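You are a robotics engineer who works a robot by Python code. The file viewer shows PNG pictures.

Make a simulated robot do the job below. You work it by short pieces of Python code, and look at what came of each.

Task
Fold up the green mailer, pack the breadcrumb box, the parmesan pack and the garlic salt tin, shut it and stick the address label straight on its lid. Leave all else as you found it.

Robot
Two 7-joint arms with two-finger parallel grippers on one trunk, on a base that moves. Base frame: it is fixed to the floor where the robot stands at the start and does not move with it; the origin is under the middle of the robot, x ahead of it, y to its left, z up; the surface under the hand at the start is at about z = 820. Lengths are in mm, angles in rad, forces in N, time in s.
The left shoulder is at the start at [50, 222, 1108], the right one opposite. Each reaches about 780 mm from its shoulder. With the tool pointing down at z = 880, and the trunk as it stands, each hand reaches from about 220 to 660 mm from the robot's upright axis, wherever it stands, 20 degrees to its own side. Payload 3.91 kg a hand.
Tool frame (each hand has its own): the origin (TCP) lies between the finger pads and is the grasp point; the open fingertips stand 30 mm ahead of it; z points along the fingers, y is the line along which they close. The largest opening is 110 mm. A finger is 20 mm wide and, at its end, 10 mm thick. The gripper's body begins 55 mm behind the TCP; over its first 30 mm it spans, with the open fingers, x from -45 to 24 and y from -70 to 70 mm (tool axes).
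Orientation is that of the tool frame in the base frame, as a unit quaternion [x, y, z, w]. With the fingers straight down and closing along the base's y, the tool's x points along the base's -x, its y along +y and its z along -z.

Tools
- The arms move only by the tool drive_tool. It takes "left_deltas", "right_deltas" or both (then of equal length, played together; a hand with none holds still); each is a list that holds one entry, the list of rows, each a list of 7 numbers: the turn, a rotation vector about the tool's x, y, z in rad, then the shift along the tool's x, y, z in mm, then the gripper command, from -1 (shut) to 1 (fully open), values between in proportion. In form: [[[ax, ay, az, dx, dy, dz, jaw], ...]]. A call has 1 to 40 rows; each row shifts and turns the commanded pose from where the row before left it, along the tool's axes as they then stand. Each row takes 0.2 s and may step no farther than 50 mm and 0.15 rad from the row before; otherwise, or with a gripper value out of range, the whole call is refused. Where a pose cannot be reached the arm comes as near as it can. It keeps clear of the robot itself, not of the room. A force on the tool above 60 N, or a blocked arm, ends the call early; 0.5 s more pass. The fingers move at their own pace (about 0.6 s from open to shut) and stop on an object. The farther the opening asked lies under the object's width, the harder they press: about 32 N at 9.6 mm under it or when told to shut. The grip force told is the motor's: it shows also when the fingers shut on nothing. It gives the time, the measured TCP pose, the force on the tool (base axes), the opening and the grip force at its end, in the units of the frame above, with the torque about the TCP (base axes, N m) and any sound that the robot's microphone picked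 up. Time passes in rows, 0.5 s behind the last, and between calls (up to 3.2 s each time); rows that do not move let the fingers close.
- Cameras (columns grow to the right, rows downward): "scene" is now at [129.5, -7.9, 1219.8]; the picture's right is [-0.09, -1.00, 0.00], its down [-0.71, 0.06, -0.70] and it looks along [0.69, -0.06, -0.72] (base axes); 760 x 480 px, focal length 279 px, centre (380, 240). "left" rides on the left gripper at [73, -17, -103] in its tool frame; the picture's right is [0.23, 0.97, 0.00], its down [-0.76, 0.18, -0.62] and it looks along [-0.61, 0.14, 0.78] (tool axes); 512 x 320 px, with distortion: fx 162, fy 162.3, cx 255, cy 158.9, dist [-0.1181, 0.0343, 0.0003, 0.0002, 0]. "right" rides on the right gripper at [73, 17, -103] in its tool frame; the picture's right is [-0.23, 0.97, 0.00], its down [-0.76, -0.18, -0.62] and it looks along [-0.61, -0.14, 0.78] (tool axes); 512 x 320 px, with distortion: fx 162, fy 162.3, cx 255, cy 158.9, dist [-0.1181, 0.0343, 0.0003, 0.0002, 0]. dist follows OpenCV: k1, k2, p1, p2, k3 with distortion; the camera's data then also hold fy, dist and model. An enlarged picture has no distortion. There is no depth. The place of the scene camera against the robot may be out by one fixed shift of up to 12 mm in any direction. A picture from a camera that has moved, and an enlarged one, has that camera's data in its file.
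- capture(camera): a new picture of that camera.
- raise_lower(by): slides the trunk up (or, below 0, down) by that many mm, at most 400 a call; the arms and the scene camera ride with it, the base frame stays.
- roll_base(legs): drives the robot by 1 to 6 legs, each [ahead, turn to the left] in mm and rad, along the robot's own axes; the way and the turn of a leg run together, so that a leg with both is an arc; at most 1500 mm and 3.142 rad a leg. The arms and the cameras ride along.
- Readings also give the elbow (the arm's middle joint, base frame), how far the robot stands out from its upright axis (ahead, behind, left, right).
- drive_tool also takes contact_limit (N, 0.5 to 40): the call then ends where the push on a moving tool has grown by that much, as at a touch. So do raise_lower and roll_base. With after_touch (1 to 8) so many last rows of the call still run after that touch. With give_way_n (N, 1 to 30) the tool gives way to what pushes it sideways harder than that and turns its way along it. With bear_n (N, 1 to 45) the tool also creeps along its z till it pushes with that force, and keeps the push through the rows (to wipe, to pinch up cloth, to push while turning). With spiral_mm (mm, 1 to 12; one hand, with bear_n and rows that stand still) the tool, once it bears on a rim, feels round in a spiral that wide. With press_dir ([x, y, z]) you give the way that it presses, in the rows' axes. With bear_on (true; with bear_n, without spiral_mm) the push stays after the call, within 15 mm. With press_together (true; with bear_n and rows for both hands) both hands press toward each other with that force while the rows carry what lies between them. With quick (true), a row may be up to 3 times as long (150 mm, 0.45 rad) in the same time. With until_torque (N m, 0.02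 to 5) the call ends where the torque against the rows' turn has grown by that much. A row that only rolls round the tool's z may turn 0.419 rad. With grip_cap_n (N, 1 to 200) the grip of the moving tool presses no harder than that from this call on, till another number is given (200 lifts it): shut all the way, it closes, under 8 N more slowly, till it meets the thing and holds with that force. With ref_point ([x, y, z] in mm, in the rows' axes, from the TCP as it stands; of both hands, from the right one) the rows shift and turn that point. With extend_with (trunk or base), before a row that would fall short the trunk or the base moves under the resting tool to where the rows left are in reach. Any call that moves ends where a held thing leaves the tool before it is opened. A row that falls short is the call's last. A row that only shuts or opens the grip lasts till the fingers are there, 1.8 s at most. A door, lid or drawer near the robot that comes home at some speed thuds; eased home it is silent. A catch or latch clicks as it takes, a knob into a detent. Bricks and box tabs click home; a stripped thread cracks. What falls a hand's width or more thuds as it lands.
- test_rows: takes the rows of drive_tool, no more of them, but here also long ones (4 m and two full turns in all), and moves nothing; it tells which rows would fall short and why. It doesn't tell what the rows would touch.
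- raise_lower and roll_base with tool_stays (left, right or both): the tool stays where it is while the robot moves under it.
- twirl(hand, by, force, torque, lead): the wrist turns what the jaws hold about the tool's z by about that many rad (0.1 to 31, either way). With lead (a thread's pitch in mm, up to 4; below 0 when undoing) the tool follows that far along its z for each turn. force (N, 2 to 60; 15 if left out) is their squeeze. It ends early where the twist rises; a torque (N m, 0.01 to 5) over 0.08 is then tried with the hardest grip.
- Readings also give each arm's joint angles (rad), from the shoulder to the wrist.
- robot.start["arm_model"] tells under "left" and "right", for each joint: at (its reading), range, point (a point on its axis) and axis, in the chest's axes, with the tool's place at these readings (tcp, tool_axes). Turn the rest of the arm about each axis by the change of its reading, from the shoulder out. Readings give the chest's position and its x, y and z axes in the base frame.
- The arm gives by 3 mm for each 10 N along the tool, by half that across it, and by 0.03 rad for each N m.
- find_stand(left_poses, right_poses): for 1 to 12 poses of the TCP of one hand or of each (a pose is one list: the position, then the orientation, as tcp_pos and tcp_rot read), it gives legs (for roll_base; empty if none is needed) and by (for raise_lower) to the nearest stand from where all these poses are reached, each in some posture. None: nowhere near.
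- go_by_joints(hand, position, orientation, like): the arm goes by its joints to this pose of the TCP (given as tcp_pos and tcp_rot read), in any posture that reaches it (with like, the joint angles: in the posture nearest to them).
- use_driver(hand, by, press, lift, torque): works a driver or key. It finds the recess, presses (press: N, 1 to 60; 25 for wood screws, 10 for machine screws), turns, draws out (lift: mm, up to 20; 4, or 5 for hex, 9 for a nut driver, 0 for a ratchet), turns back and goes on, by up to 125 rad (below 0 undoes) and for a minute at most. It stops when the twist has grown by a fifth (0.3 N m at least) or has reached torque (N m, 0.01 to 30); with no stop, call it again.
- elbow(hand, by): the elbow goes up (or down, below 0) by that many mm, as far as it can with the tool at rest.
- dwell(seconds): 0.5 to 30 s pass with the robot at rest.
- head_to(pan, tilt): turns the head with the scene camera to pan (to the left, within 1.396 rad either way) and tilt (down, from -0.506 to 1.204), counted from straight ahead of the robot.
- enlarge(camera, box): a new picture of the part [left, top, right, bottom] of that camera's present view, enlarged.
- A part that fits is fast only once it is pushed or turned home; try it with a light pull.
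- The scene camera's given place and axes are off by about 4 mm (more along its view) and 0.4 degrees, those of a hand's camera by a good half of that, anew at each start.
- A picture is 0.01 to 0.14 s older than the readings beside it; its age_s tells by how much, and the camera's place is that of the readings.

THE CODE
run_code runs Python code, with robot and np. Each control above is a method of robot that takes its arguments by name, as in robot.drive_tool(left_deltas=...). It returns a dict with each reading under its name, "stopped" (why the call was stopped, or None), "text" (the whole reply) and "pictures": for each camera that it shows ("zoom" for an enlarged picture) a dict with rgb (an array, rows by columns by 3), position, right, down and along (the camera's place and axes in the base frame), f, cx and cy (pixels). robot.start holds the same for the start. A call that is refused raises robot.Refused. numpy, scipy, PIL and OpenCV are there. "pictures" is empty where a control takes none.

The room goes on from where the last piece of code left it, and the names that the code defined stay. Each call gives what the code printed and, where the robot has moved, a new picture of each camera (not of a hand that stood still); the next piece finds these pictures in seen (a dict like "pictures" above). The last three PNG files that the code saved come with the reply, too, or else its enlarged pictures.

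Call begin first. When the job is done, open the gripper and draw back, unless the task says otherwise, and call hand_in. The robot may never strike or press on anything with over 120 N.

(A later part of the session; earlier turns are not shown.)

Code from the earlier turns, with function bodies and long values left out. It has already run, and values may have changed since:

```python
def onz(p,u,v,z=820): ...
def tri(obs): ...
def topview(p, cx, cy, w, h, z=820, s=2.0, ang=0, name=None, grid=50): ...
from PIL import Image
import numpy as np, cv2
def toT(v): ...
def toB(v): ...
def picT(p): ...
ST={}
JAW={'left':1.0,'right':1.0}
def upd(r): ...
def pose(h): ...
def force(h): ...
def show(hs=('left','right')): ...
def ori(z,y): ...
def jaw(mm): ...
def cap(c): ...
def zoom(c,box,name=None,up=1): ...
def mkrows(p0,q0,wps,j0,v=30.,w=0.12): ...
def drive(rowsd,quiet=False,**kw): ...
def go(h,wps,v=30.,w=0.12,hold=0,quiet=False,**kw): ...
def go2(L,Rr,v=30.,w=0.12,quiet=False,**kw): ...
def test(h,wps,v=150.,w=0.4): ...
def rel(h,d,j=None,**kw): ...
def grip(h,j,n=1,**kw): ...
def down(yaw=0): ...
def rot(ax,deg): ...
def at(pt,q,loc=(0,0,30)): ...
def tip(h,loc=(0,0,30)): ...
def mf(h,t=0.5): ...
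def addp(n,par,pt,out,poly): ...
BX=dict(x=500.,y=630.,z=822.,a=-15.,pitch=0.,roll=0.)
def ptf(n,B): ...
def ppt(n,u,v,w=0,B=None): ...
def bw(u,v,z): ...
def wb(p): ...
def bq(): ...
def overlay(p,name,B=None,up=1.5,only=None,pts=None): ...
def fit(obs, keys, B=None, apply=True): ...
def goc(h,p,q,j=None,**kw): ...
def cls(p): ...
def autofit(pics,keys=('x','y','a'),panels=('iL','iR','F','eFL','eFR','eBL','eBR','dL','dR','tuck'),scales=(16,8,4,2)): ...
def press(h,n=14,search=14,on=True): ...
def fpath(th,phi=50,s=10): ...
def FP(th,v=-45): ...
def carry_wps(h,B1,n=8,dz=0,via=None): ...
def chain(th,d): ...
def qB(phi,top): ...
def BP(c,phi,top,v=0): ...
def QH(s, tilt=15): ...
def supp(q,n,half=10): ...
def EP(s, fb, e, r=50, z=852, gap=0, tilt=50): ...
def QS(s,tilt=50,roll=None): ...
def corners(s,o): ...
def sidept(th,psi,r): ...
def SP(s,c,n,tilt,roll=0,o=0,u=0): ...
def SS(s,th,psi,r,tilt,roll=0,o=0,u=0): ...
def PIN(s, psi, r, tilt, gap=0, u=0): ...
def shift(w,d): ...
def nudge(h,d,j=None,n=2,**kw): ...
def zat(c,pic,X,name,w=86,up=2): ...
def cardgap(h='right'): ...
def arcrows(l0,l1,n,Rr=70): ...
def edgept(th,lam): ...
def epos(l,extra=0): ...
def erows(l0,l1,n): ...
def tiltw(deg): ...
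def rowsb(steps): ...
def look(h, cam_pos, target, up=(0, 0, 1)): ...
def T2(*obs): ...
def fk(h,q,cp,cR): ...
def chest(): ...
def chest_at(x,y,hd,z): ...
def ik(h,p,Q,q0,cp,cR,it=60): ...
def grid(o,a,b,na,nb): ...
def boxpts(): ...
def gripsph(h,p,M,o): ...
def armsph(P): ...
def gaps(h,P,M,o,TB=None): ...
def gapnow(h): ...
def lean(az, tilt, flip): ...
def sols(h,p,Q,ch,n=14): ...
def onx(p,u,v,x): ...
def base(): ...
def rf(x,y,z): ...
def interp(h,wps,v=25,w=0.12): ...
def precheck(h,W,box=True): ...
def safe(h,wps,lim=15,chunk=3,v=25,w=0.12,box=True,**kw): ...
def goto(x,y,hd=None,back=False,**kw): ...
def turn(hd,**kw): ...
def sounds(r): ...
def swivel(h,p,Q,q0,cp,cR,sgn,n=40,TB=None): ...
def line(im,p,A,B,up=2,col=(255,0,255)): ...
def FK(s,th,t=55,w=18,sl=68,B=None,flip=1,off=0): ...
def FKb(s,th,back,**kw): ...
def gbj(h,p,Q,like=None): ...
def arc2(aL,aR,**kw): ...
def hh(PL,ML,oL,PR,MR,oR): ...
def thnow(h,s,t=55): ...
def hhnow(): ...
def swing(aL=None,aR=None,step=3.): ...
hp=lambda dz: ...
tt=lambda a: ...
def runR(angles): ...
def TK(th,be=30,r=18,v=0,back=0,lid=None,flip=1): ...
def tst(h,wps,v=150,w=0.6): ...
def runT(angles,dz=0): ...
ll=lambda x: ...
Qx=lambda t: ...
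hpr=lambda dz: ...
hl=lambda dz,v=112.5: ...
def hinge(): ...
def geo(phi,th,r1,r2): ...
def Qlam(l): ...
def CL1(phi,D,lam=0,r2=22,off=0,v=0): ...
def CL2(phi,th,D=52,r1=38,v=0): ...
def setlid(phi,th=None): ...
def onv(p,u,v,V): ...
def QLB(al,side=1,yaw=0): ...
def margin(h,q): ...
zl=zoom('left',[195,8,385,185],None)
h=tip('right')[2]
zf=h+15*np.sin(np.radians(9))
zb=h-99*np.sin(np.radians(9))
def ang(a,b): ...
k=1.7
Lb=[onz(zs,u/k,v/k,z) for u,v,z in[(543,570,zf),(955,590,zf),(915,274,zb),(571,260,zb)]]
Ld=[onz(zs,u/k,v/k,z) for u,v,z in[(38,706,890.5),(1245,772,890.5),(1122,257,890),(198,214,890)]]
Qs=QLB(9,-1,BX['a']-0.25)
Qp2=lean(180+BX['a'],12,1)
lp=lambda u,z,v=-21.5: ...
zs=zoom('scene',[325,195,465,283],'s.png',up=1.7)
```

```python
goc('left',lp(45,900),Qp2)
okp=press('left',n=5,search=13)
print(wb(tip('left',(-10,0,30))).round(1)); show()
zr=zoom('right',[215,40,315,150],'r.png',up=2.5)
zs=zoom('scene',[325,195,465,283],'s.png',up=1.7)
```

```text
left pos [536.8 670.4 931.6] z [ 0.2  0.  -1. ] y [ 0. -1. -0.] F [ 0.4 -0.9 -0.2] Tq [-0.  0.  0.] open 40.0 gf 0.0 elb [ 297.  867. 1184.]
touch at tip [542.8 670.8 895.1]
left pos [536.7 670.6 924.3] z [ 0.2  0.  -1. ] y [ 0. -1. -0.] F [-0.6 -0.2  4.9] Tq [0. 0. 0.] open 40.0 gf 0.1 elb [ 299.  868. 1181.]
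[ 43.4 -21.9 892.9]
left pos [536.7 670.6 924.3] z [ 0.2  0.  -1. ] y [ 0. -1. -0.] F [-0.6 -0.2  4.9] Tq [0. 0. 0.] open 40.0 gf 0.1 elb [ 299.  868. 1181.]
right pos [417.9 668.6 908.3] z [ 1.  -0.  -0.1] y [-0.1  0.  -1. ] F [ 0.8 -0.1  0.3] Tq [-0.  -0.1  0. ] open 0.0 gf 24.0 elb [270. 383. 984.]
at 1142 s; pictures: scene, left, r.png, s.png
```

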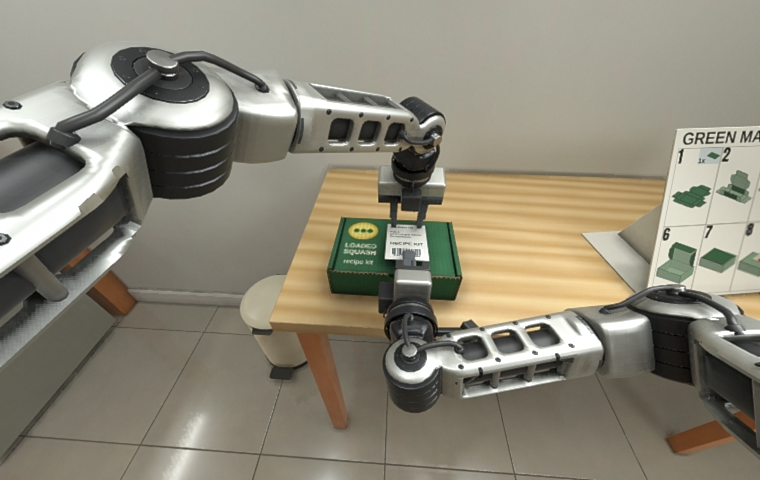

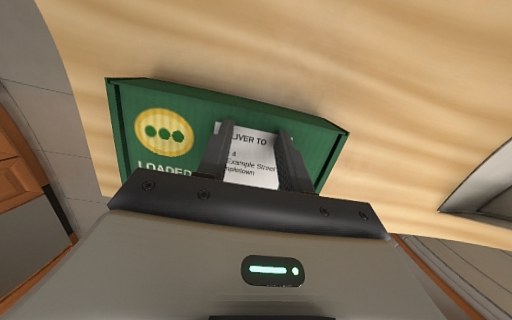

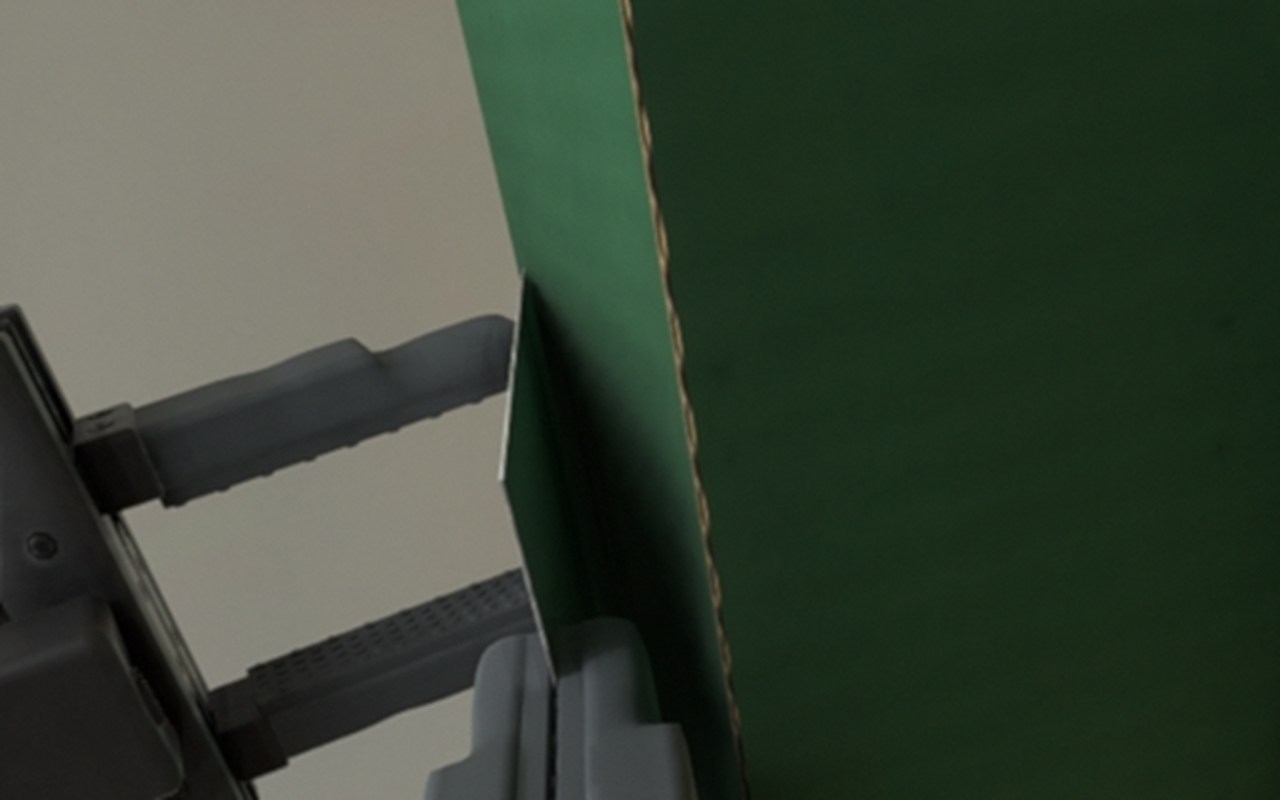

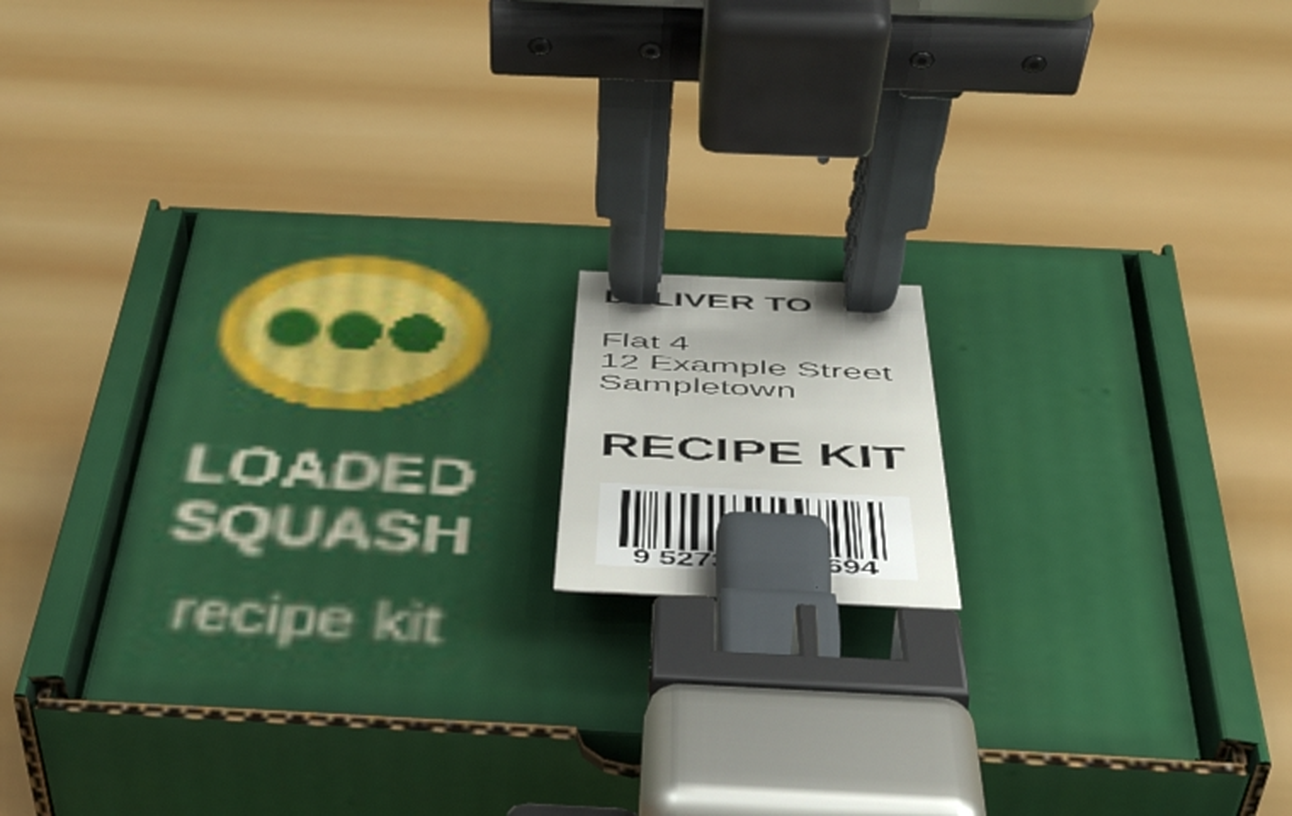

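```python
j=jaw(6)
drive({'right':[[0,0,0,0,-1.5,0,j]]*2+[[0,0,0,0,0,0,j]]*3})
zr=zoom('right',[215,40,315,150],'r0.png',up=2)
r=drive({'right':[[0,0,0,0,0,-2.5,j]]*11},contact_limit=5); show('left')
zr=zoom('right',[215,40,315,150],'r.png',up=2)
zs=zoom('scene',[325,195,465,283],'s.png',up=1.7)
```

```text
right pos [417.3 668.7 913.1] z [ 1.  -0.  -0.1] y [-0.1  0.  -1. ] F [-0.3 -1.  -0.8] Tq [-0.1 -0.  -0. ] open 5.9 gf 0.0 elb [269. 387. 983.]
right pos [391.5 669.  916.6] z [ 1.  -0.  -0.1] y [-0.1  0.  -1. ] F [-0.1 -0.1 -0.8] Tq [ 0. -0.  0.] open 5.8 gf 0.0 elb [269. 391. 980.]
left pos [536.4 670.5 921.4] z [ 0.2  0.  -1. ] y [ 0. -1. -0.] F [-0.3  0.4  4. ] Tq [-0.  0.  0.] open 39.8 gf 0.1 elb [ 299.  868. 1176.]
at 1146 s; pictures: scene, right, r0.png, r.png, s.png
```

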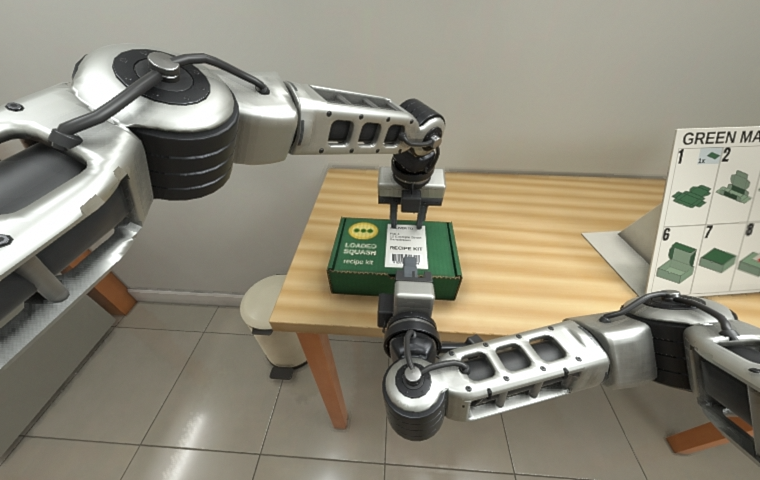

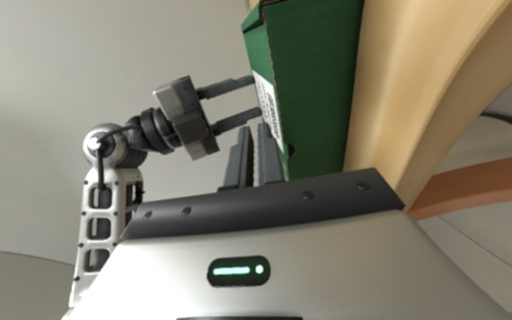

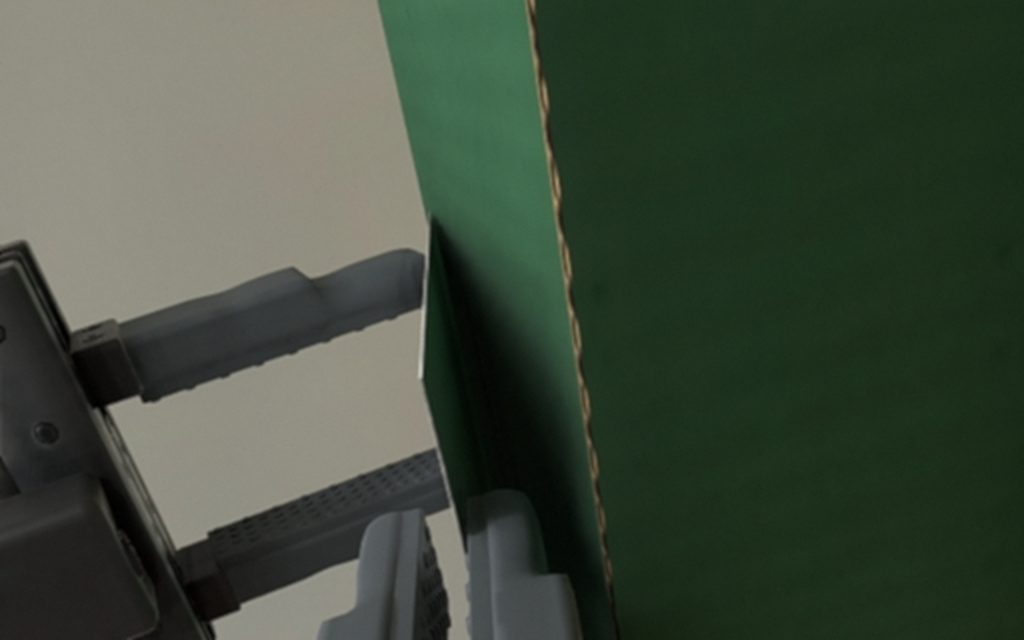

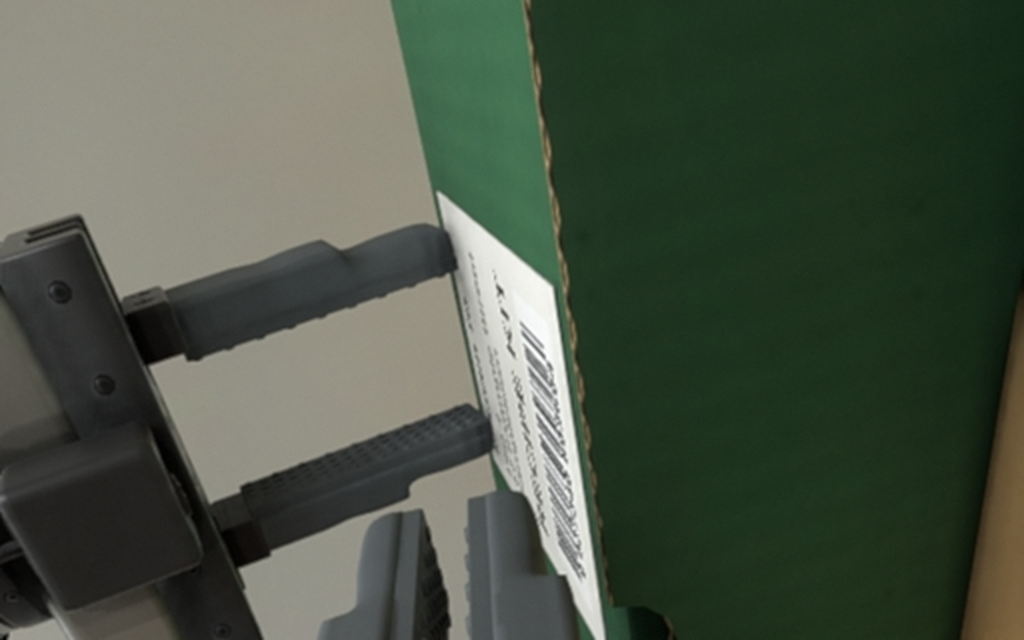

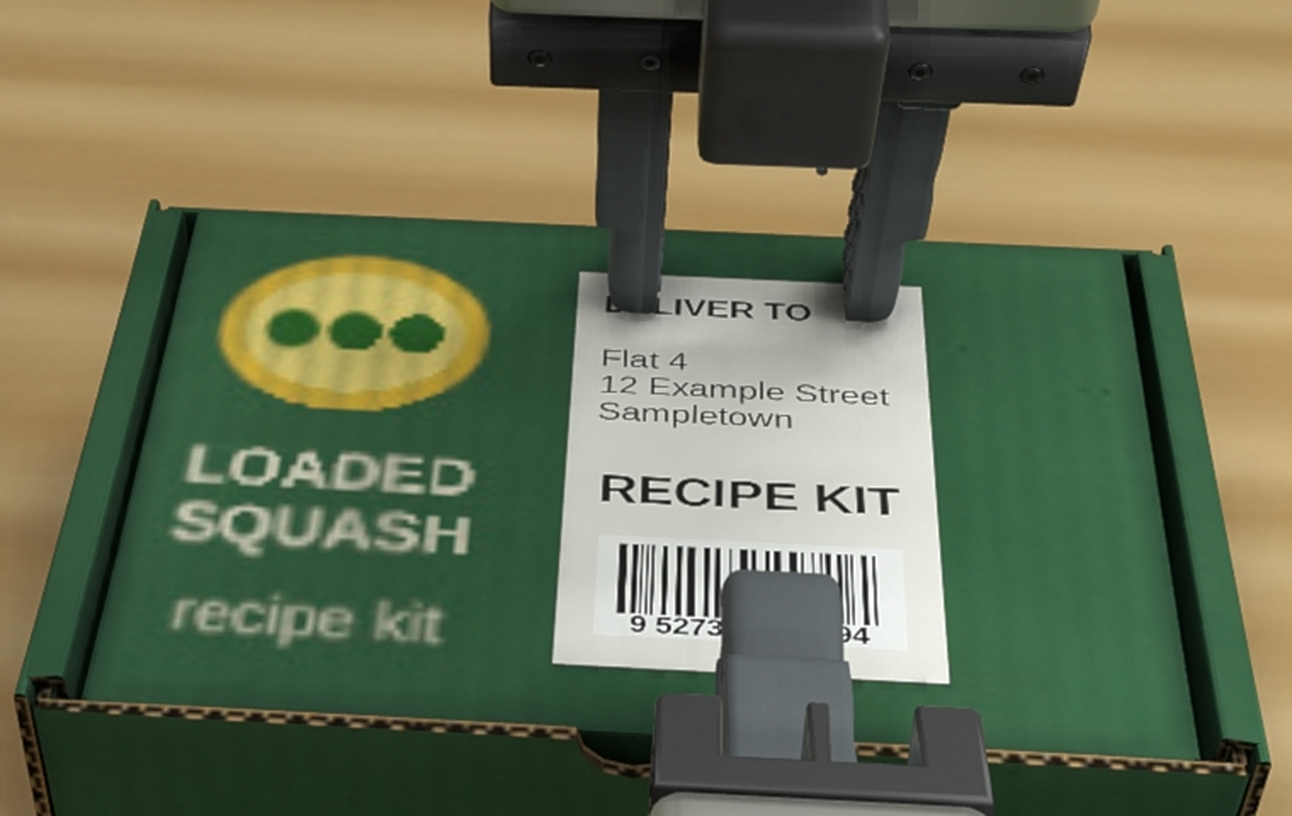

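```python
p,q=pose('right')
ok=safe('right',[(p+[-15,-20,20],q),(p+[-10,-230,70],q,jaw(40))],lim=3,chunk=3,box=True)
def dab(u,o,n=10,v=-21.5):
    Q=lean(180+BX['a'],6,1); P=lambda z: at(bw(u,v,z),Q,(-5,0,30))
    p,q=pose('left')
    go('left',[(p+[0,0,max(0,899-tip('left')[2])],q,None,1),(P(899),Q,jaw(o),3),(P(895),Q,None,1)],quiet=True)
    r=rel('left',[0,0,-11],v=1.5,contact_limit=3,quiet=True)
    dn=pose('left')[1].inv().apply([0,0,-1]).tolist()
    drive({'left':[[0,0,0,0,0,0,JAW['left']]]*8},bear_n=n,press_dir=dn,quiet=True)
    print(u,o,'tip',wb(tip('left')).round(1),'F',force('left').round(1),ST['left_opening'],ST['stopped'])
drive({'left':[[0,0,0,0,0,0,JAW['left']]]*8},bear_n=10,press_dir=pose('left')[1].inv().apply([0,0,-1]).tolist())
for u in(15,-15,-44): dab(u,46)
rel('left',[0,0,25],v=8,quiet=True)
zs=zoom('scene',[325,195,465,283],'s.png',up=1.7)
```

```text
TEST: right hand would fall short: row 9, 10, 11 (row 9: joint 4 at its end (1 is at the shoulder); short by 22.0 mm and 0.0 rad; the last pose is in reach with the trunk moved by 50.0 mm; with extend_with the robot looks for a place from which the rows are in reach)
left pos [536.3 670.4 921.2] z [ 0.2  0.  -1. ] y [ 0. -1. -0.] F [-1.4 -0.2  9.8] Tq [ 0.1  0.1 -0. ] open 39.8 gf 0.1 elb [ 299.  870. 1178.]
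15 46 tip [ 21.4 -21.2 889.5] F [-0.1  0.4  9.5] 45.7 None
-15 46 tip [-10.4 -22.  890.7] F [-1.9  2.6  9.9] 45.7 None
-44 46 tip [-40.3 -22.1 887.8] F [-1.2  1.1  9.6] 45.7 None
at 1162 s; pictures: scene, left, s.png
```

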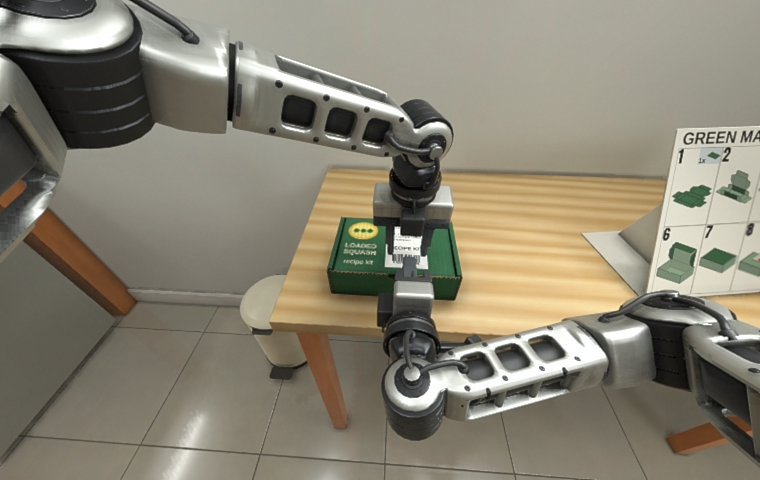

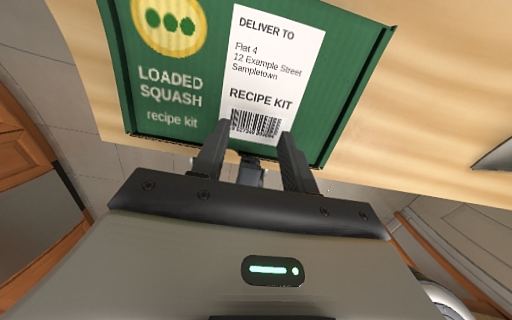

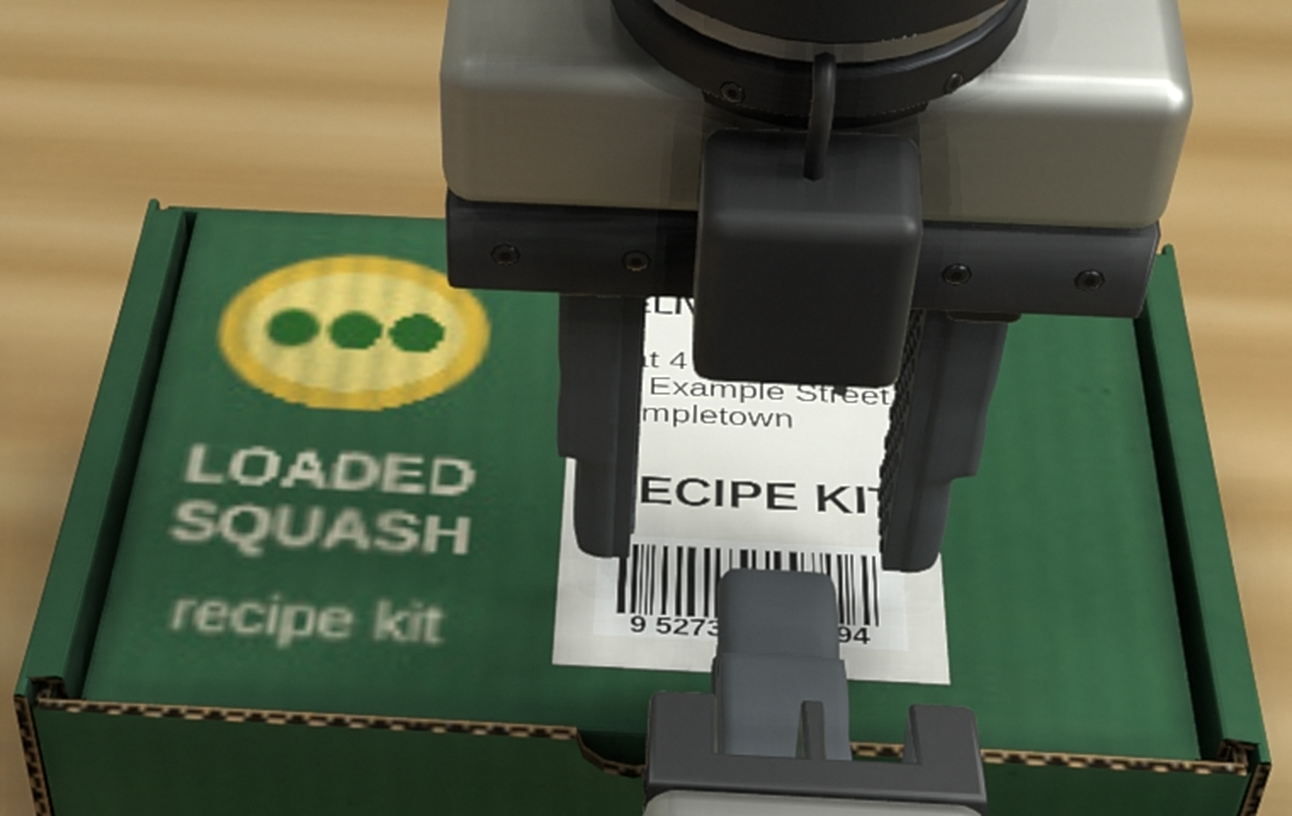

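```python
p,q=pose('right')
ok=safe('right',[(p+[-12,-10,15],q),(p+[-5,-150,20],q),(p+[40,-250,20],q,jaw(40))],lim=3,chunk=3,box=True)
print(ok,hhnow())
if ok:
    for u in(-44,-15,15,42): dab(u,4)
    dab(42,48)
    rel('left',[0,0,30],v=8,quiet=True)
zs=zoom('scene',[325,195,465,283],'s.png',up=1.7)
```

```text
right ok; least gap 20 now {'card': 170, 'wall': 440, 'table': 54, 'box': 126} tip [460.4 420.2 931.6] elb [ 123.9  189.9 1090.1]
True 153
-44 4 tip [-38.1 -22.2 887.9] F [-0.9  1.1 10.8] 4.6 None
-15 4 tip [-10.8 -20.6 888.8] F [-1.9  1.  11.1] 4.6 None
15 4 tip [ 19.9 -21.8 891.1] F [-0.9  0.8 11.1] 4.6 None
42 4 tip [ 45.6 -23.6 891.7] F [-0.4  0.6 10.7] 4.6 None
42 48 tip [ 47.1 -20.5 891.2] F [-1.3  0.4  9.7] 48.0 None
at 1190 s; pictures: scene, right, left, s.png
```

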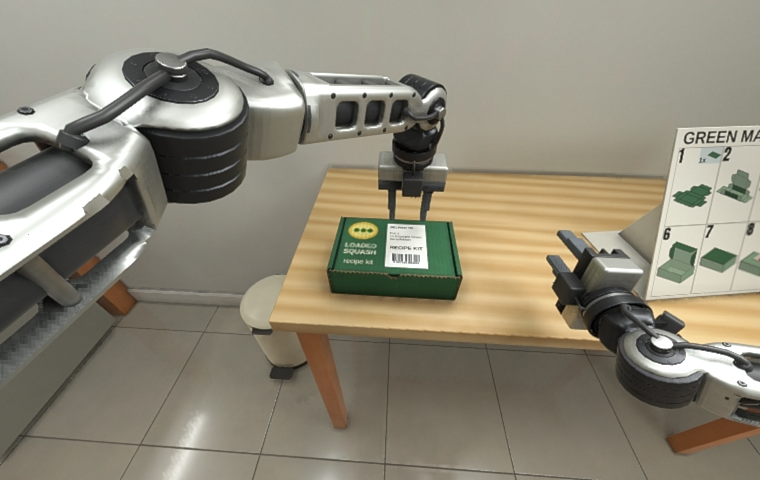

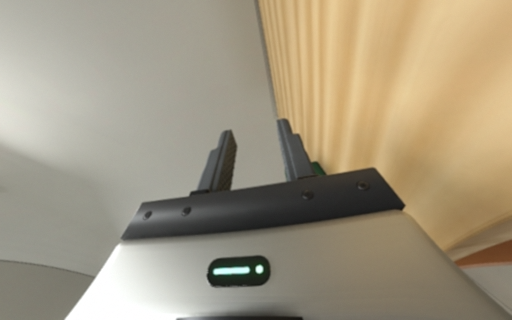

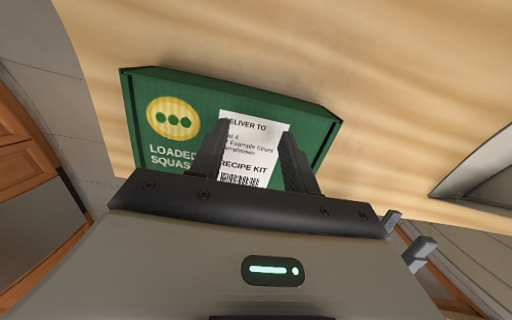

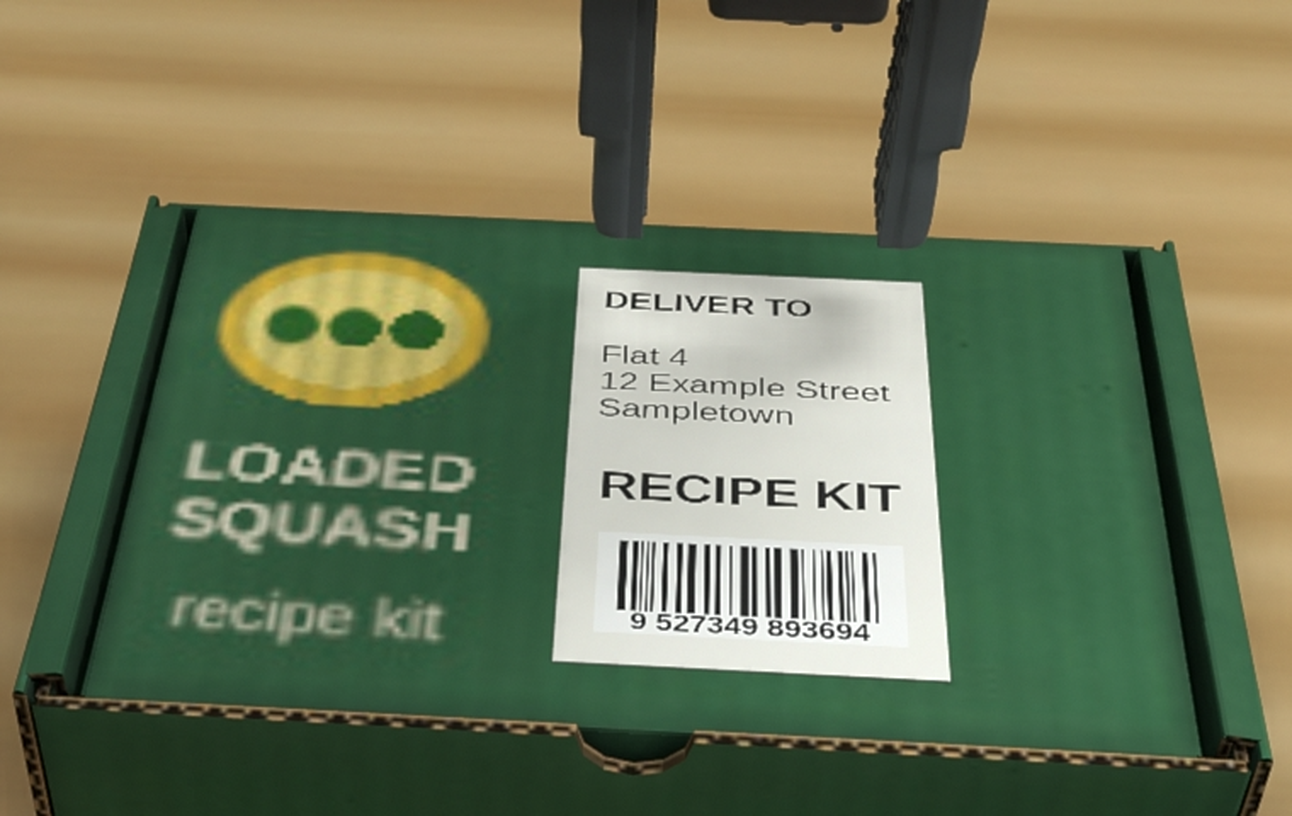

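```python
zA=zoom('scene',[325,195,465,283],None)
dab(0,40,n=5)
Q=pose('left')[1]; d=Q.inv().apply(bq().apply([0,1.5,0])); dn=Q.inv().apply([0,0,-1]).tolist()
drive({'left':[[0,0,0,*map(float,d),JAW['left']]]*5},bear_n=5,press_dir=dn); print(wb(tip('left')).round(1))
rel('left',[0,0,35],v=8,quiet=True)
QW=lean(90+BX['a'],18,1); wp=lambda s,z: at(bw(0,s*111,z),QW,(-10,0,30))
ok=safe('left',[(at(bw(0,50,950),lean(135,12,1)),lean(135,12,1),jaw(68)),(wp(1,925),QW),(wp(1,905),QW)],lim=3,chunk=4)
goc('left',wp(1,901),QW)
zB=zoom('scene',[325,195,465,283],'s.png',up=1.7)
k=1.0
def corners_label(z):
    g=z['rgb'].astype(float); m=((g[...,0]>135)&(g[...,2]>135)&(abs(g[...,0]-g[...,2])<25)).astype(np.uint8); m[:, :300]=0; m[:,620:]=0; m[:140]=0; m[430:]=0
    m=cv2.morphologyEx(m,cv2.MORPH_CLOSE,np.ones((15,15),np.uint8))
    c=max(cv2.findContours(m,cv2.RETR_EXTERNAL,cv2.CHAIN_APPROX_NONE)[0],key=cv2.contourArea)[:,0]
    P=[c[np.argmax(c@np.array(d))] for d in((-1,1),(1,1),(1,-1),(-1,-1))]
    return np.array([wb(onz(z,u,v,zz))[:2] for (u,v),zz in zip(P,(887.8,887.8,890.3,890.3))]).round(1).tolist()
print(corners_label(zA)); print(corners_label(zB))
```

```text
0 40 tip [  4.2 -18.6 889.8] F [-0.5  0.9  2.6] 39.7 None
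left pos [490.2 677.6 921. ] z [ 0.1 -0.  -1. ] y [-0. -1.  0.] F [ 0.1 -2.6  4. ] Tq [-0.  0. -0.] open 39.4 gf 0.1 elb [ 300.  900. 1191.]
[  3.7 -15.  891.2]
left ok; least gap 12 now {'card': 489, 'wall': 342, 'table': 149, 'box': 12} tip [490.8 793.6 907.2] elb [ 271.5 1043.4 1161.4]
left pos [488.2 803.9 930.6] z [-0.  -0.3 -0.9] y [-1. -0.  0.] F [ 0.2 -1.2  0.3] Tq [-0.  0. -0.] open 67.8 gf 0.2 elb [ 272. 1045. 1158.]
[[-55.1, 14.4], [-55.7, -61.7], [59.9, -62.2], [60.6, 13.5]]
[[-55.2, 14.8], [-55.7, -61.2], [59.9, -62.0], [60.5, 14.3]]
at 1204 s; pictures: scene, left, s.png
```

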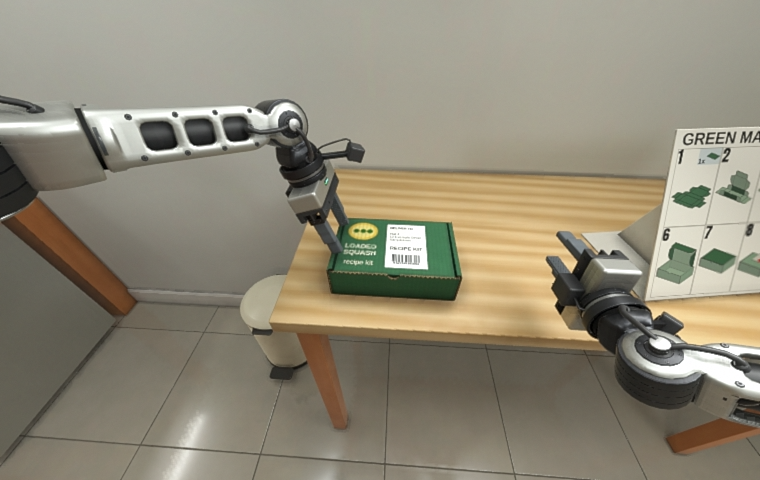

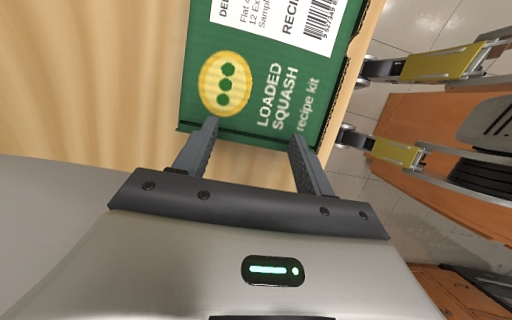

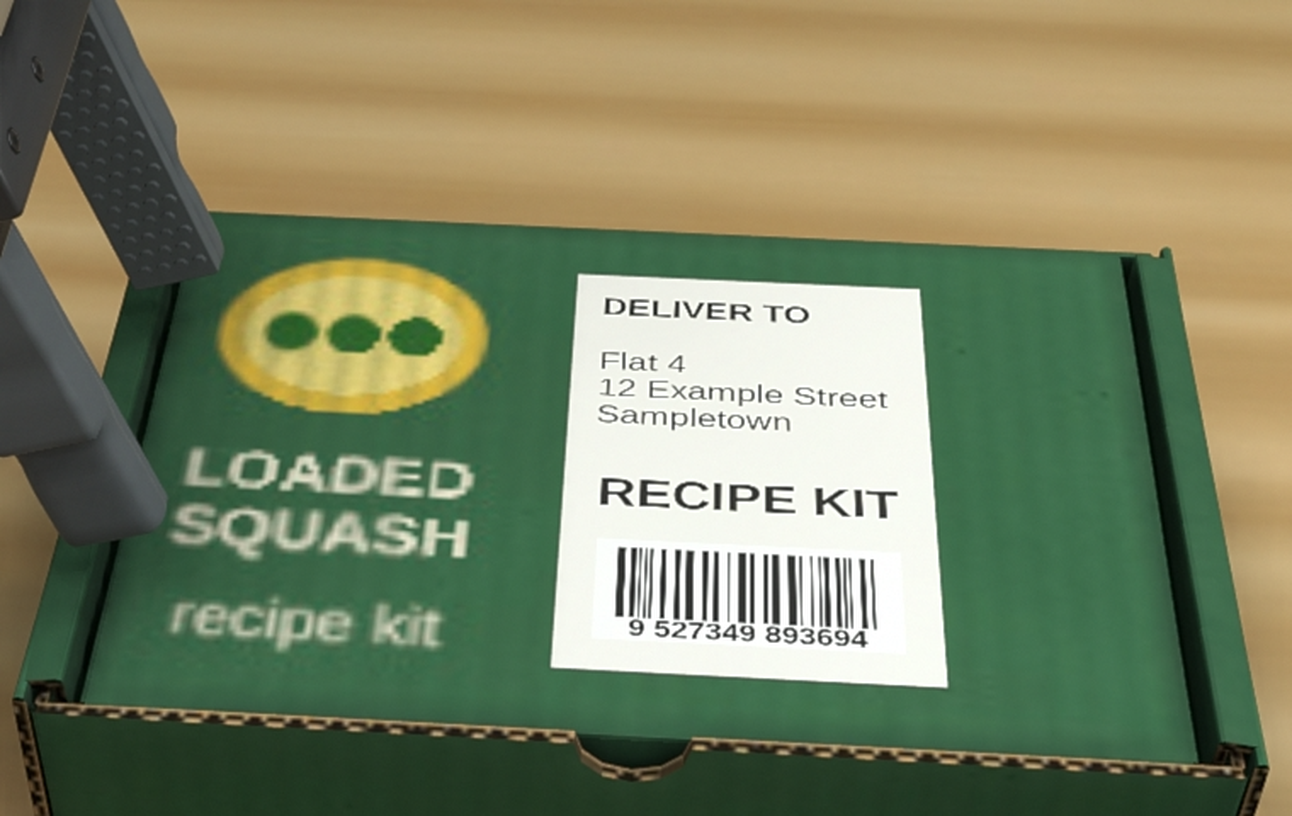

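```python
box_=[318,240,378,278]
a0=zoom('scene',box_,None)
press('left',n=18,search=14); drive({'left':[[0,0,0,0,0,0,JAW['left']]]*10},bear_n=18,press_dir=pose('left')[1].inv().apply([0,0,-1]).tolist(),quiet=True)
print(wb(tip('left',(-10,0,30))).round(1))
a1=zoom('scene',box_,None)
rel('left',[0,0,16],v=4,quiet=True)
a2=zoom('scene',box_,None)
print('second press')
press('left',n=18,search=16); print(wb(tip('left',(-10,0,30))).round(1))
rel('left',[0,0,16],v=4,quiet=True)
im=np.hstack([a['rgb'][220:480,60:400] for a in(a0,a1,a2)])
Image.fromarray(im).resize((1530,390),Image.LANCZOS).save('s.png')
```

```text
touch at tip [488.9 794.2 895.2]
left pos [488.7 802.  924.2] z [ 0.  -0.3 -0.9] y [-1. -0. -0.] F [-2.6  1.1 16.9] Tq [ 0.   0.1 -0. ] open 67.3 gf 0.0 elb [ 273. 1045. 1152.]
[ -0.6 109.4 892.6]
second press
touch at tip [488.2 793.8 895.1]
left pos [488.6 802.  923.1] z [ 0.  -0.3 -0.9] y [-1. -0. -0.] F [-2.9  0.8 17.6] Tq [0.  0.1 0. ] open 67.8 gf 0.0 elb [ 272. 1044. 1150.]
[ -0.7 109.6 891.5]
at 1215 s; pictures: scene, left, s.png
```

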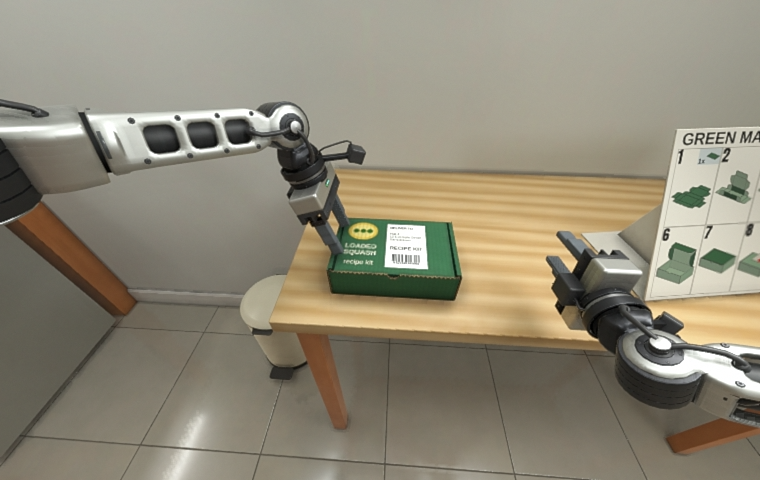

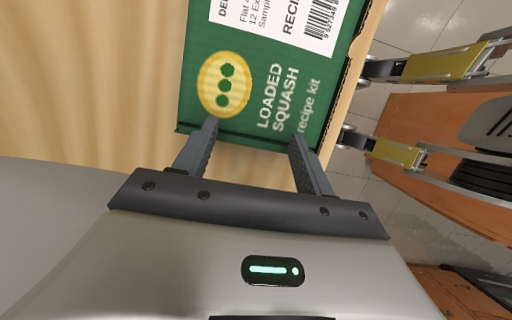

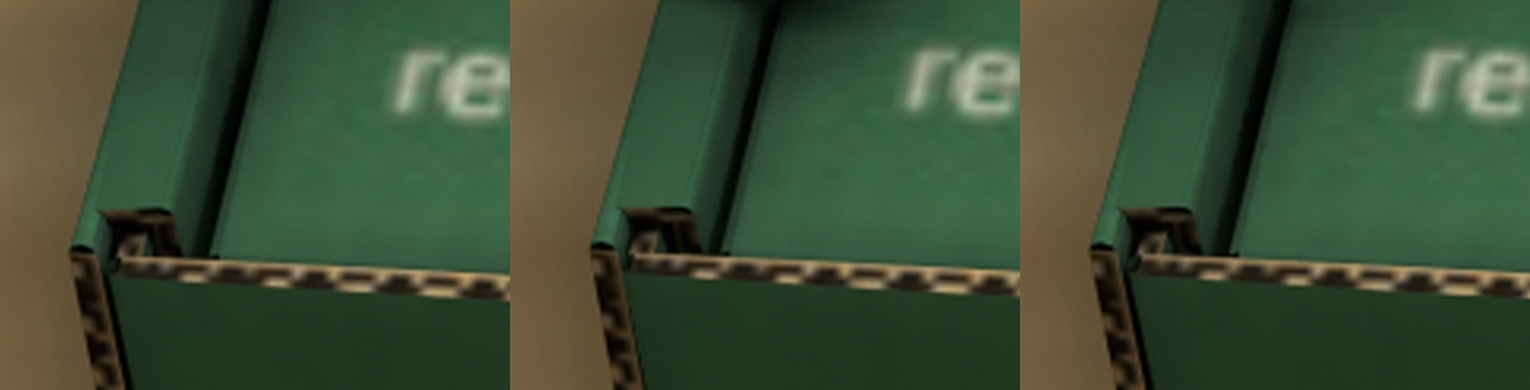

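```python
ok=safe('left',[(wp(1,930),QW),(wp(-1,930),QW),(wp(-1,905),QW)],lim=3,chunk=4); print(hhnow(),ST['left_joint angles'])
if ok:
    goc('left',wp(-1,901)+bq().apply([0,1,0]),QW)
    box_=[420,245,480,283]
    a0=zoom('scene',box_,None)
    press('left',n=18,search=14); drive({'left':[[0,0,0,0,0,0,JAW['left']]]*10},bear_n=18,press_dir=pose('left')[1].inv().apply([0,0,-1]).tolist(),quiet=True)
    print(wb(tip('left',(-10,0,30))).round(1))
    a1=zoom('scene',box_,'s1.png',up=1.3)
    rel('left',[0,0,16],v=4,quiet=True)
    a2=zoom('scene',box_,None)
    print('second press')
    press('left',n=18,search=16); print(wb(tip('left',(-10,0,30))).round(1))
    rel('left',[0,0,16],v=4,quiet=True)
    im=np.hstack([a['rgb'][220:480,300:640] for a in(a0,a1,a2)])
    Image.fromarray(im).resize((1530,390),Image.LANCZOS).save('s.png')
```

```text
left ok; least gap 16 now {'card': 274, 'wall': 347, 'table': 154, 'box': 16} tip [486.6 572.4 911.9] elb [ 297.8  860.1 1148.6]
121 [1.578, -0.173, -1.714, 0.824, -1.26, 1.22, -0.689]
left pos [490.1 582.7 933.9] z [ 0.  -0.3 -0.9] y [-1. -0. -0.] F [-0.3  0.4 -0.6] Tq [ 0. -0. -0.] open 67.6 gf 0.0 elb [ 298.  859. 1143.]
touch at tip [490.8 574.5 894.5]
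left pos [491.2 583.2 921.9] z [-0.  -0.3 -0.9] y [-1. -0.  0.] F [-0.4  1.4 18. ] Tq [ 0.   0.2 -0. ] open 67.6 gf 0.1 elb [ 301.  853. 1136.]
[   1.4 -109.3  889.8]
second press
touch at tip [490.7 573.2 893.7]
left pos [490.5 583.  921.7] z [ 0.  -0.3 -0.9] y [-1. -0. -0.] F [-0.4  0.2 17.5] Tq [ 0.   0.2 -0. ] open 67.5 gf 0.0 elb [ 302.  855. 1137.]
[   0.9 -109.6  890.1]
at 1232 s; pictures: scene, left, s1.png, s.png
```

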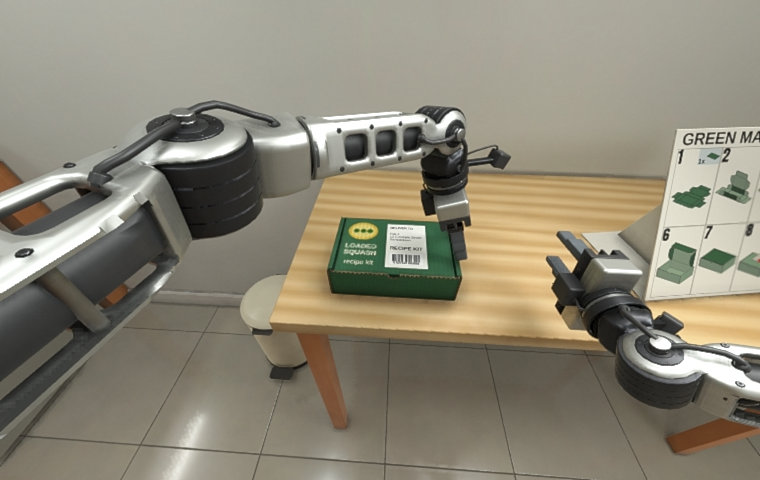

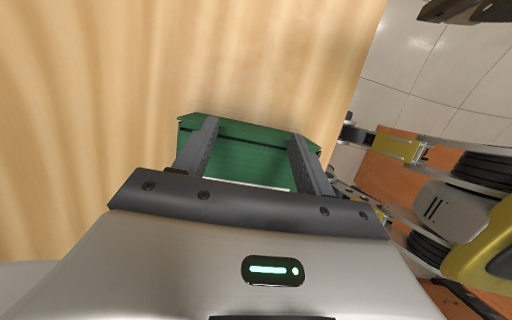

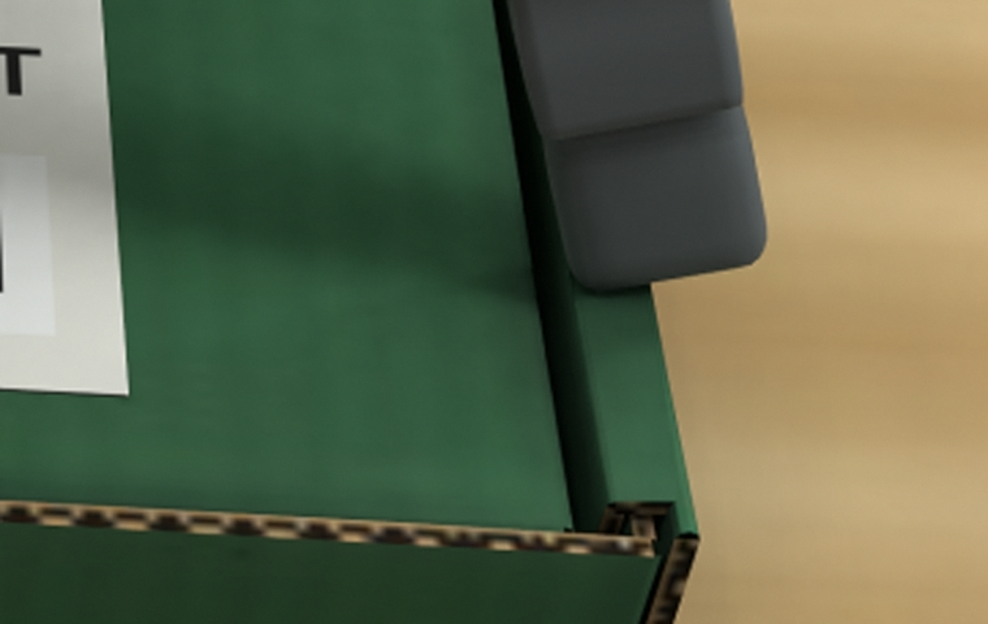

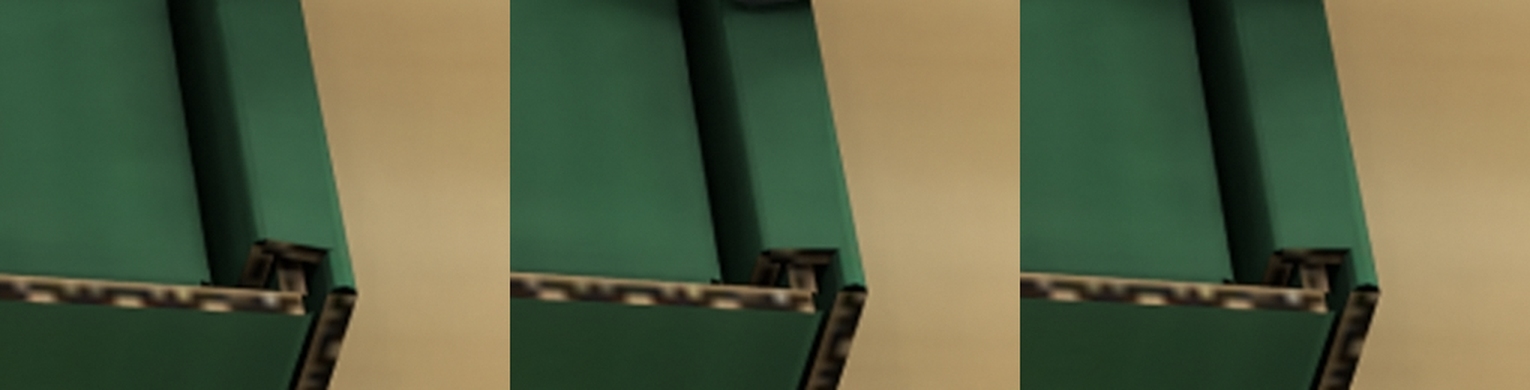

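```python
import inspect
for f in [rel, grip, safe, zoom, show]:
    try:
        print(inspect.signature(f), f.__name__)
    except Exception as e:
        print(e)
r = robot.dwell(seconds=0.5)
print(r['text'][:2500])
```

```text
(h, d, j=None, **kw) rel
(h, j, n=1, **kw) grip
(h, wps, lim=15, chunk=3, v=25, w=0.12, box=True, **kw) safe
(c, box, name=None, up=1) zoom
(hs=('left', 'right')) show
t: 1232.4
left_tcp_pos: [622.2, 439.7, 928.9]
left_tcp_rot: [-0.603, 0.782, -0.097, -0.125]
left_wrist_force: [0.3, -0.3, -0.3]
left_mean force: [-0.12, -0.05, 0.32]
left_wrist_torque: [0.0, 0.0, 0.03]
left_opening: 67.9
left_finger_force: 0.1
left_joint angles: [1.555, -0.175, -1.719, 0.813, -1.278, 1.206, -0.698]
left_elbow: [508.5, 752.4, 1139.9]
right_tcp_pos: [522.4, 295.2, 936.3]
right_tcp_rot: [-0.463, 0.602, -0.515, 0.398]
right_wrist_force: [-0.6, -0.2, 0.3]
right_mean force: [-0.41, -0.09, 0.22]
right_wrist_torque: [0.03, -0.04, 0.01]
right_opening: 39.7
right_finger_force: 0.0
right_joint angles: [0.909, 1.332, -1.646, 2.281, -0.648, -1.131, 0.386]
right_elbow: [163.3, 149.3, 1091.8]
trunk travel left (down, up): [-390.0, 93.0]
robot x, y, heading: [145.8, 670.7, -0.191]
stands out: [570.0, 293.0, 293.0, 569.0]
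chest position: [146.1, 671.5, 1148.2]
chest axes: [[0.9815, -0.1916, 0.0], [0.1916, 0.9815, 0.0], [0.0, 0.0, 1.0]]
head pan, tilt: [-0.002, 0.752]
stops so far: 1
at 1232 s; pictures: scene
```

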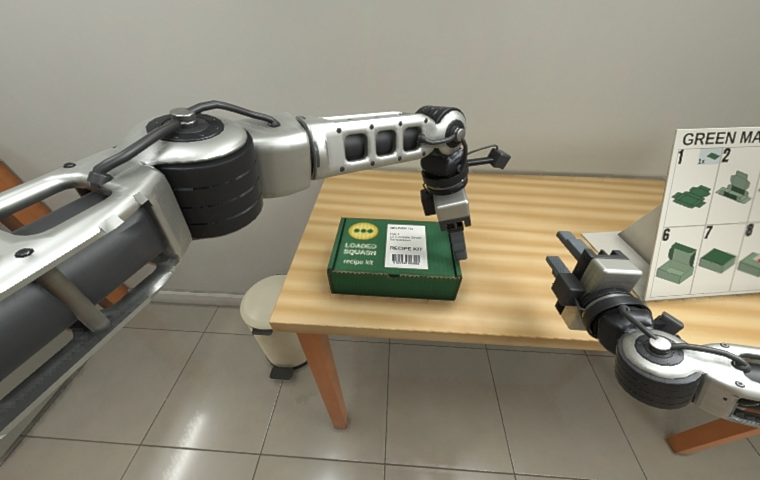

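```python
rel('left',[0,0,80])
show()
grip('left',1)
grip('right',1)
show()
```

```text
left pos [ 489.   581.9 1009. ] z [ 0.  -0.3 -0.9] y [-1. -0. -0.] F [-0.   0.5  0.1] Tq [-0.  0.  0.] open 67.9 gf 0.1 elb [ 299.  858. 1179.]
left pos [ 489.   581.9 1009. ] z [ 0.  -0.3 -0.9] y [-1. -0. -0.] F [-0.   0.5  0.1] Tq [-0.  0.  0.] open 67.9 gf 0.1 elb [ 299.  858. 1179.]
right pos [430.3 418.4 936.1] z [ 1.  -0.  -0.1] y [-0.1  0.  -1. ] F [-0.7 -0.2 -0.4] Tq [ 0. -0.  0.] open 39.7 gf 0.0 elb [ 121.  187. 1090.]
left pos [ 488.7  581.8 1009.3] z [ 0.  -0.3 -0.9] y [-1. -0. -0.] F [-0.9 -0.8 -0.4] Tq [-0.  0.  0.] open 110.1 gf 0.1 elb [ 299.  859. 1181.]
right pos [430.2 418.4 936.2] z [ 1.  -0.  -0.1] y [-0.1  0.  -1. ] F [-0.   0.4  1. ] Tq [0. 0. 0.] open 109.5 gf 0.1 elb [ 121.  187. 1090.]
left pos [ 488.7  581.9 1009.3] z [ 0.  -0.3 -0.9] y [-1. -0. -0.] F [-0.1 -0.8 -0.1] Tq [ 0.  0. -0.] open 110.1 gf 0.0 elb [ 299.  859. 1181.]
right pos [430.2 418.4 936.2] z [ 1.  -0.  -0.1] y [-0.1  0.  -1. ] F [-0.   0.4  1. ] Tq [0. 0. 0.] open 109.5 gf 0.1 elb [ 121.  187. 1090.]
at 1235 s; pictures: scene, right, left
```

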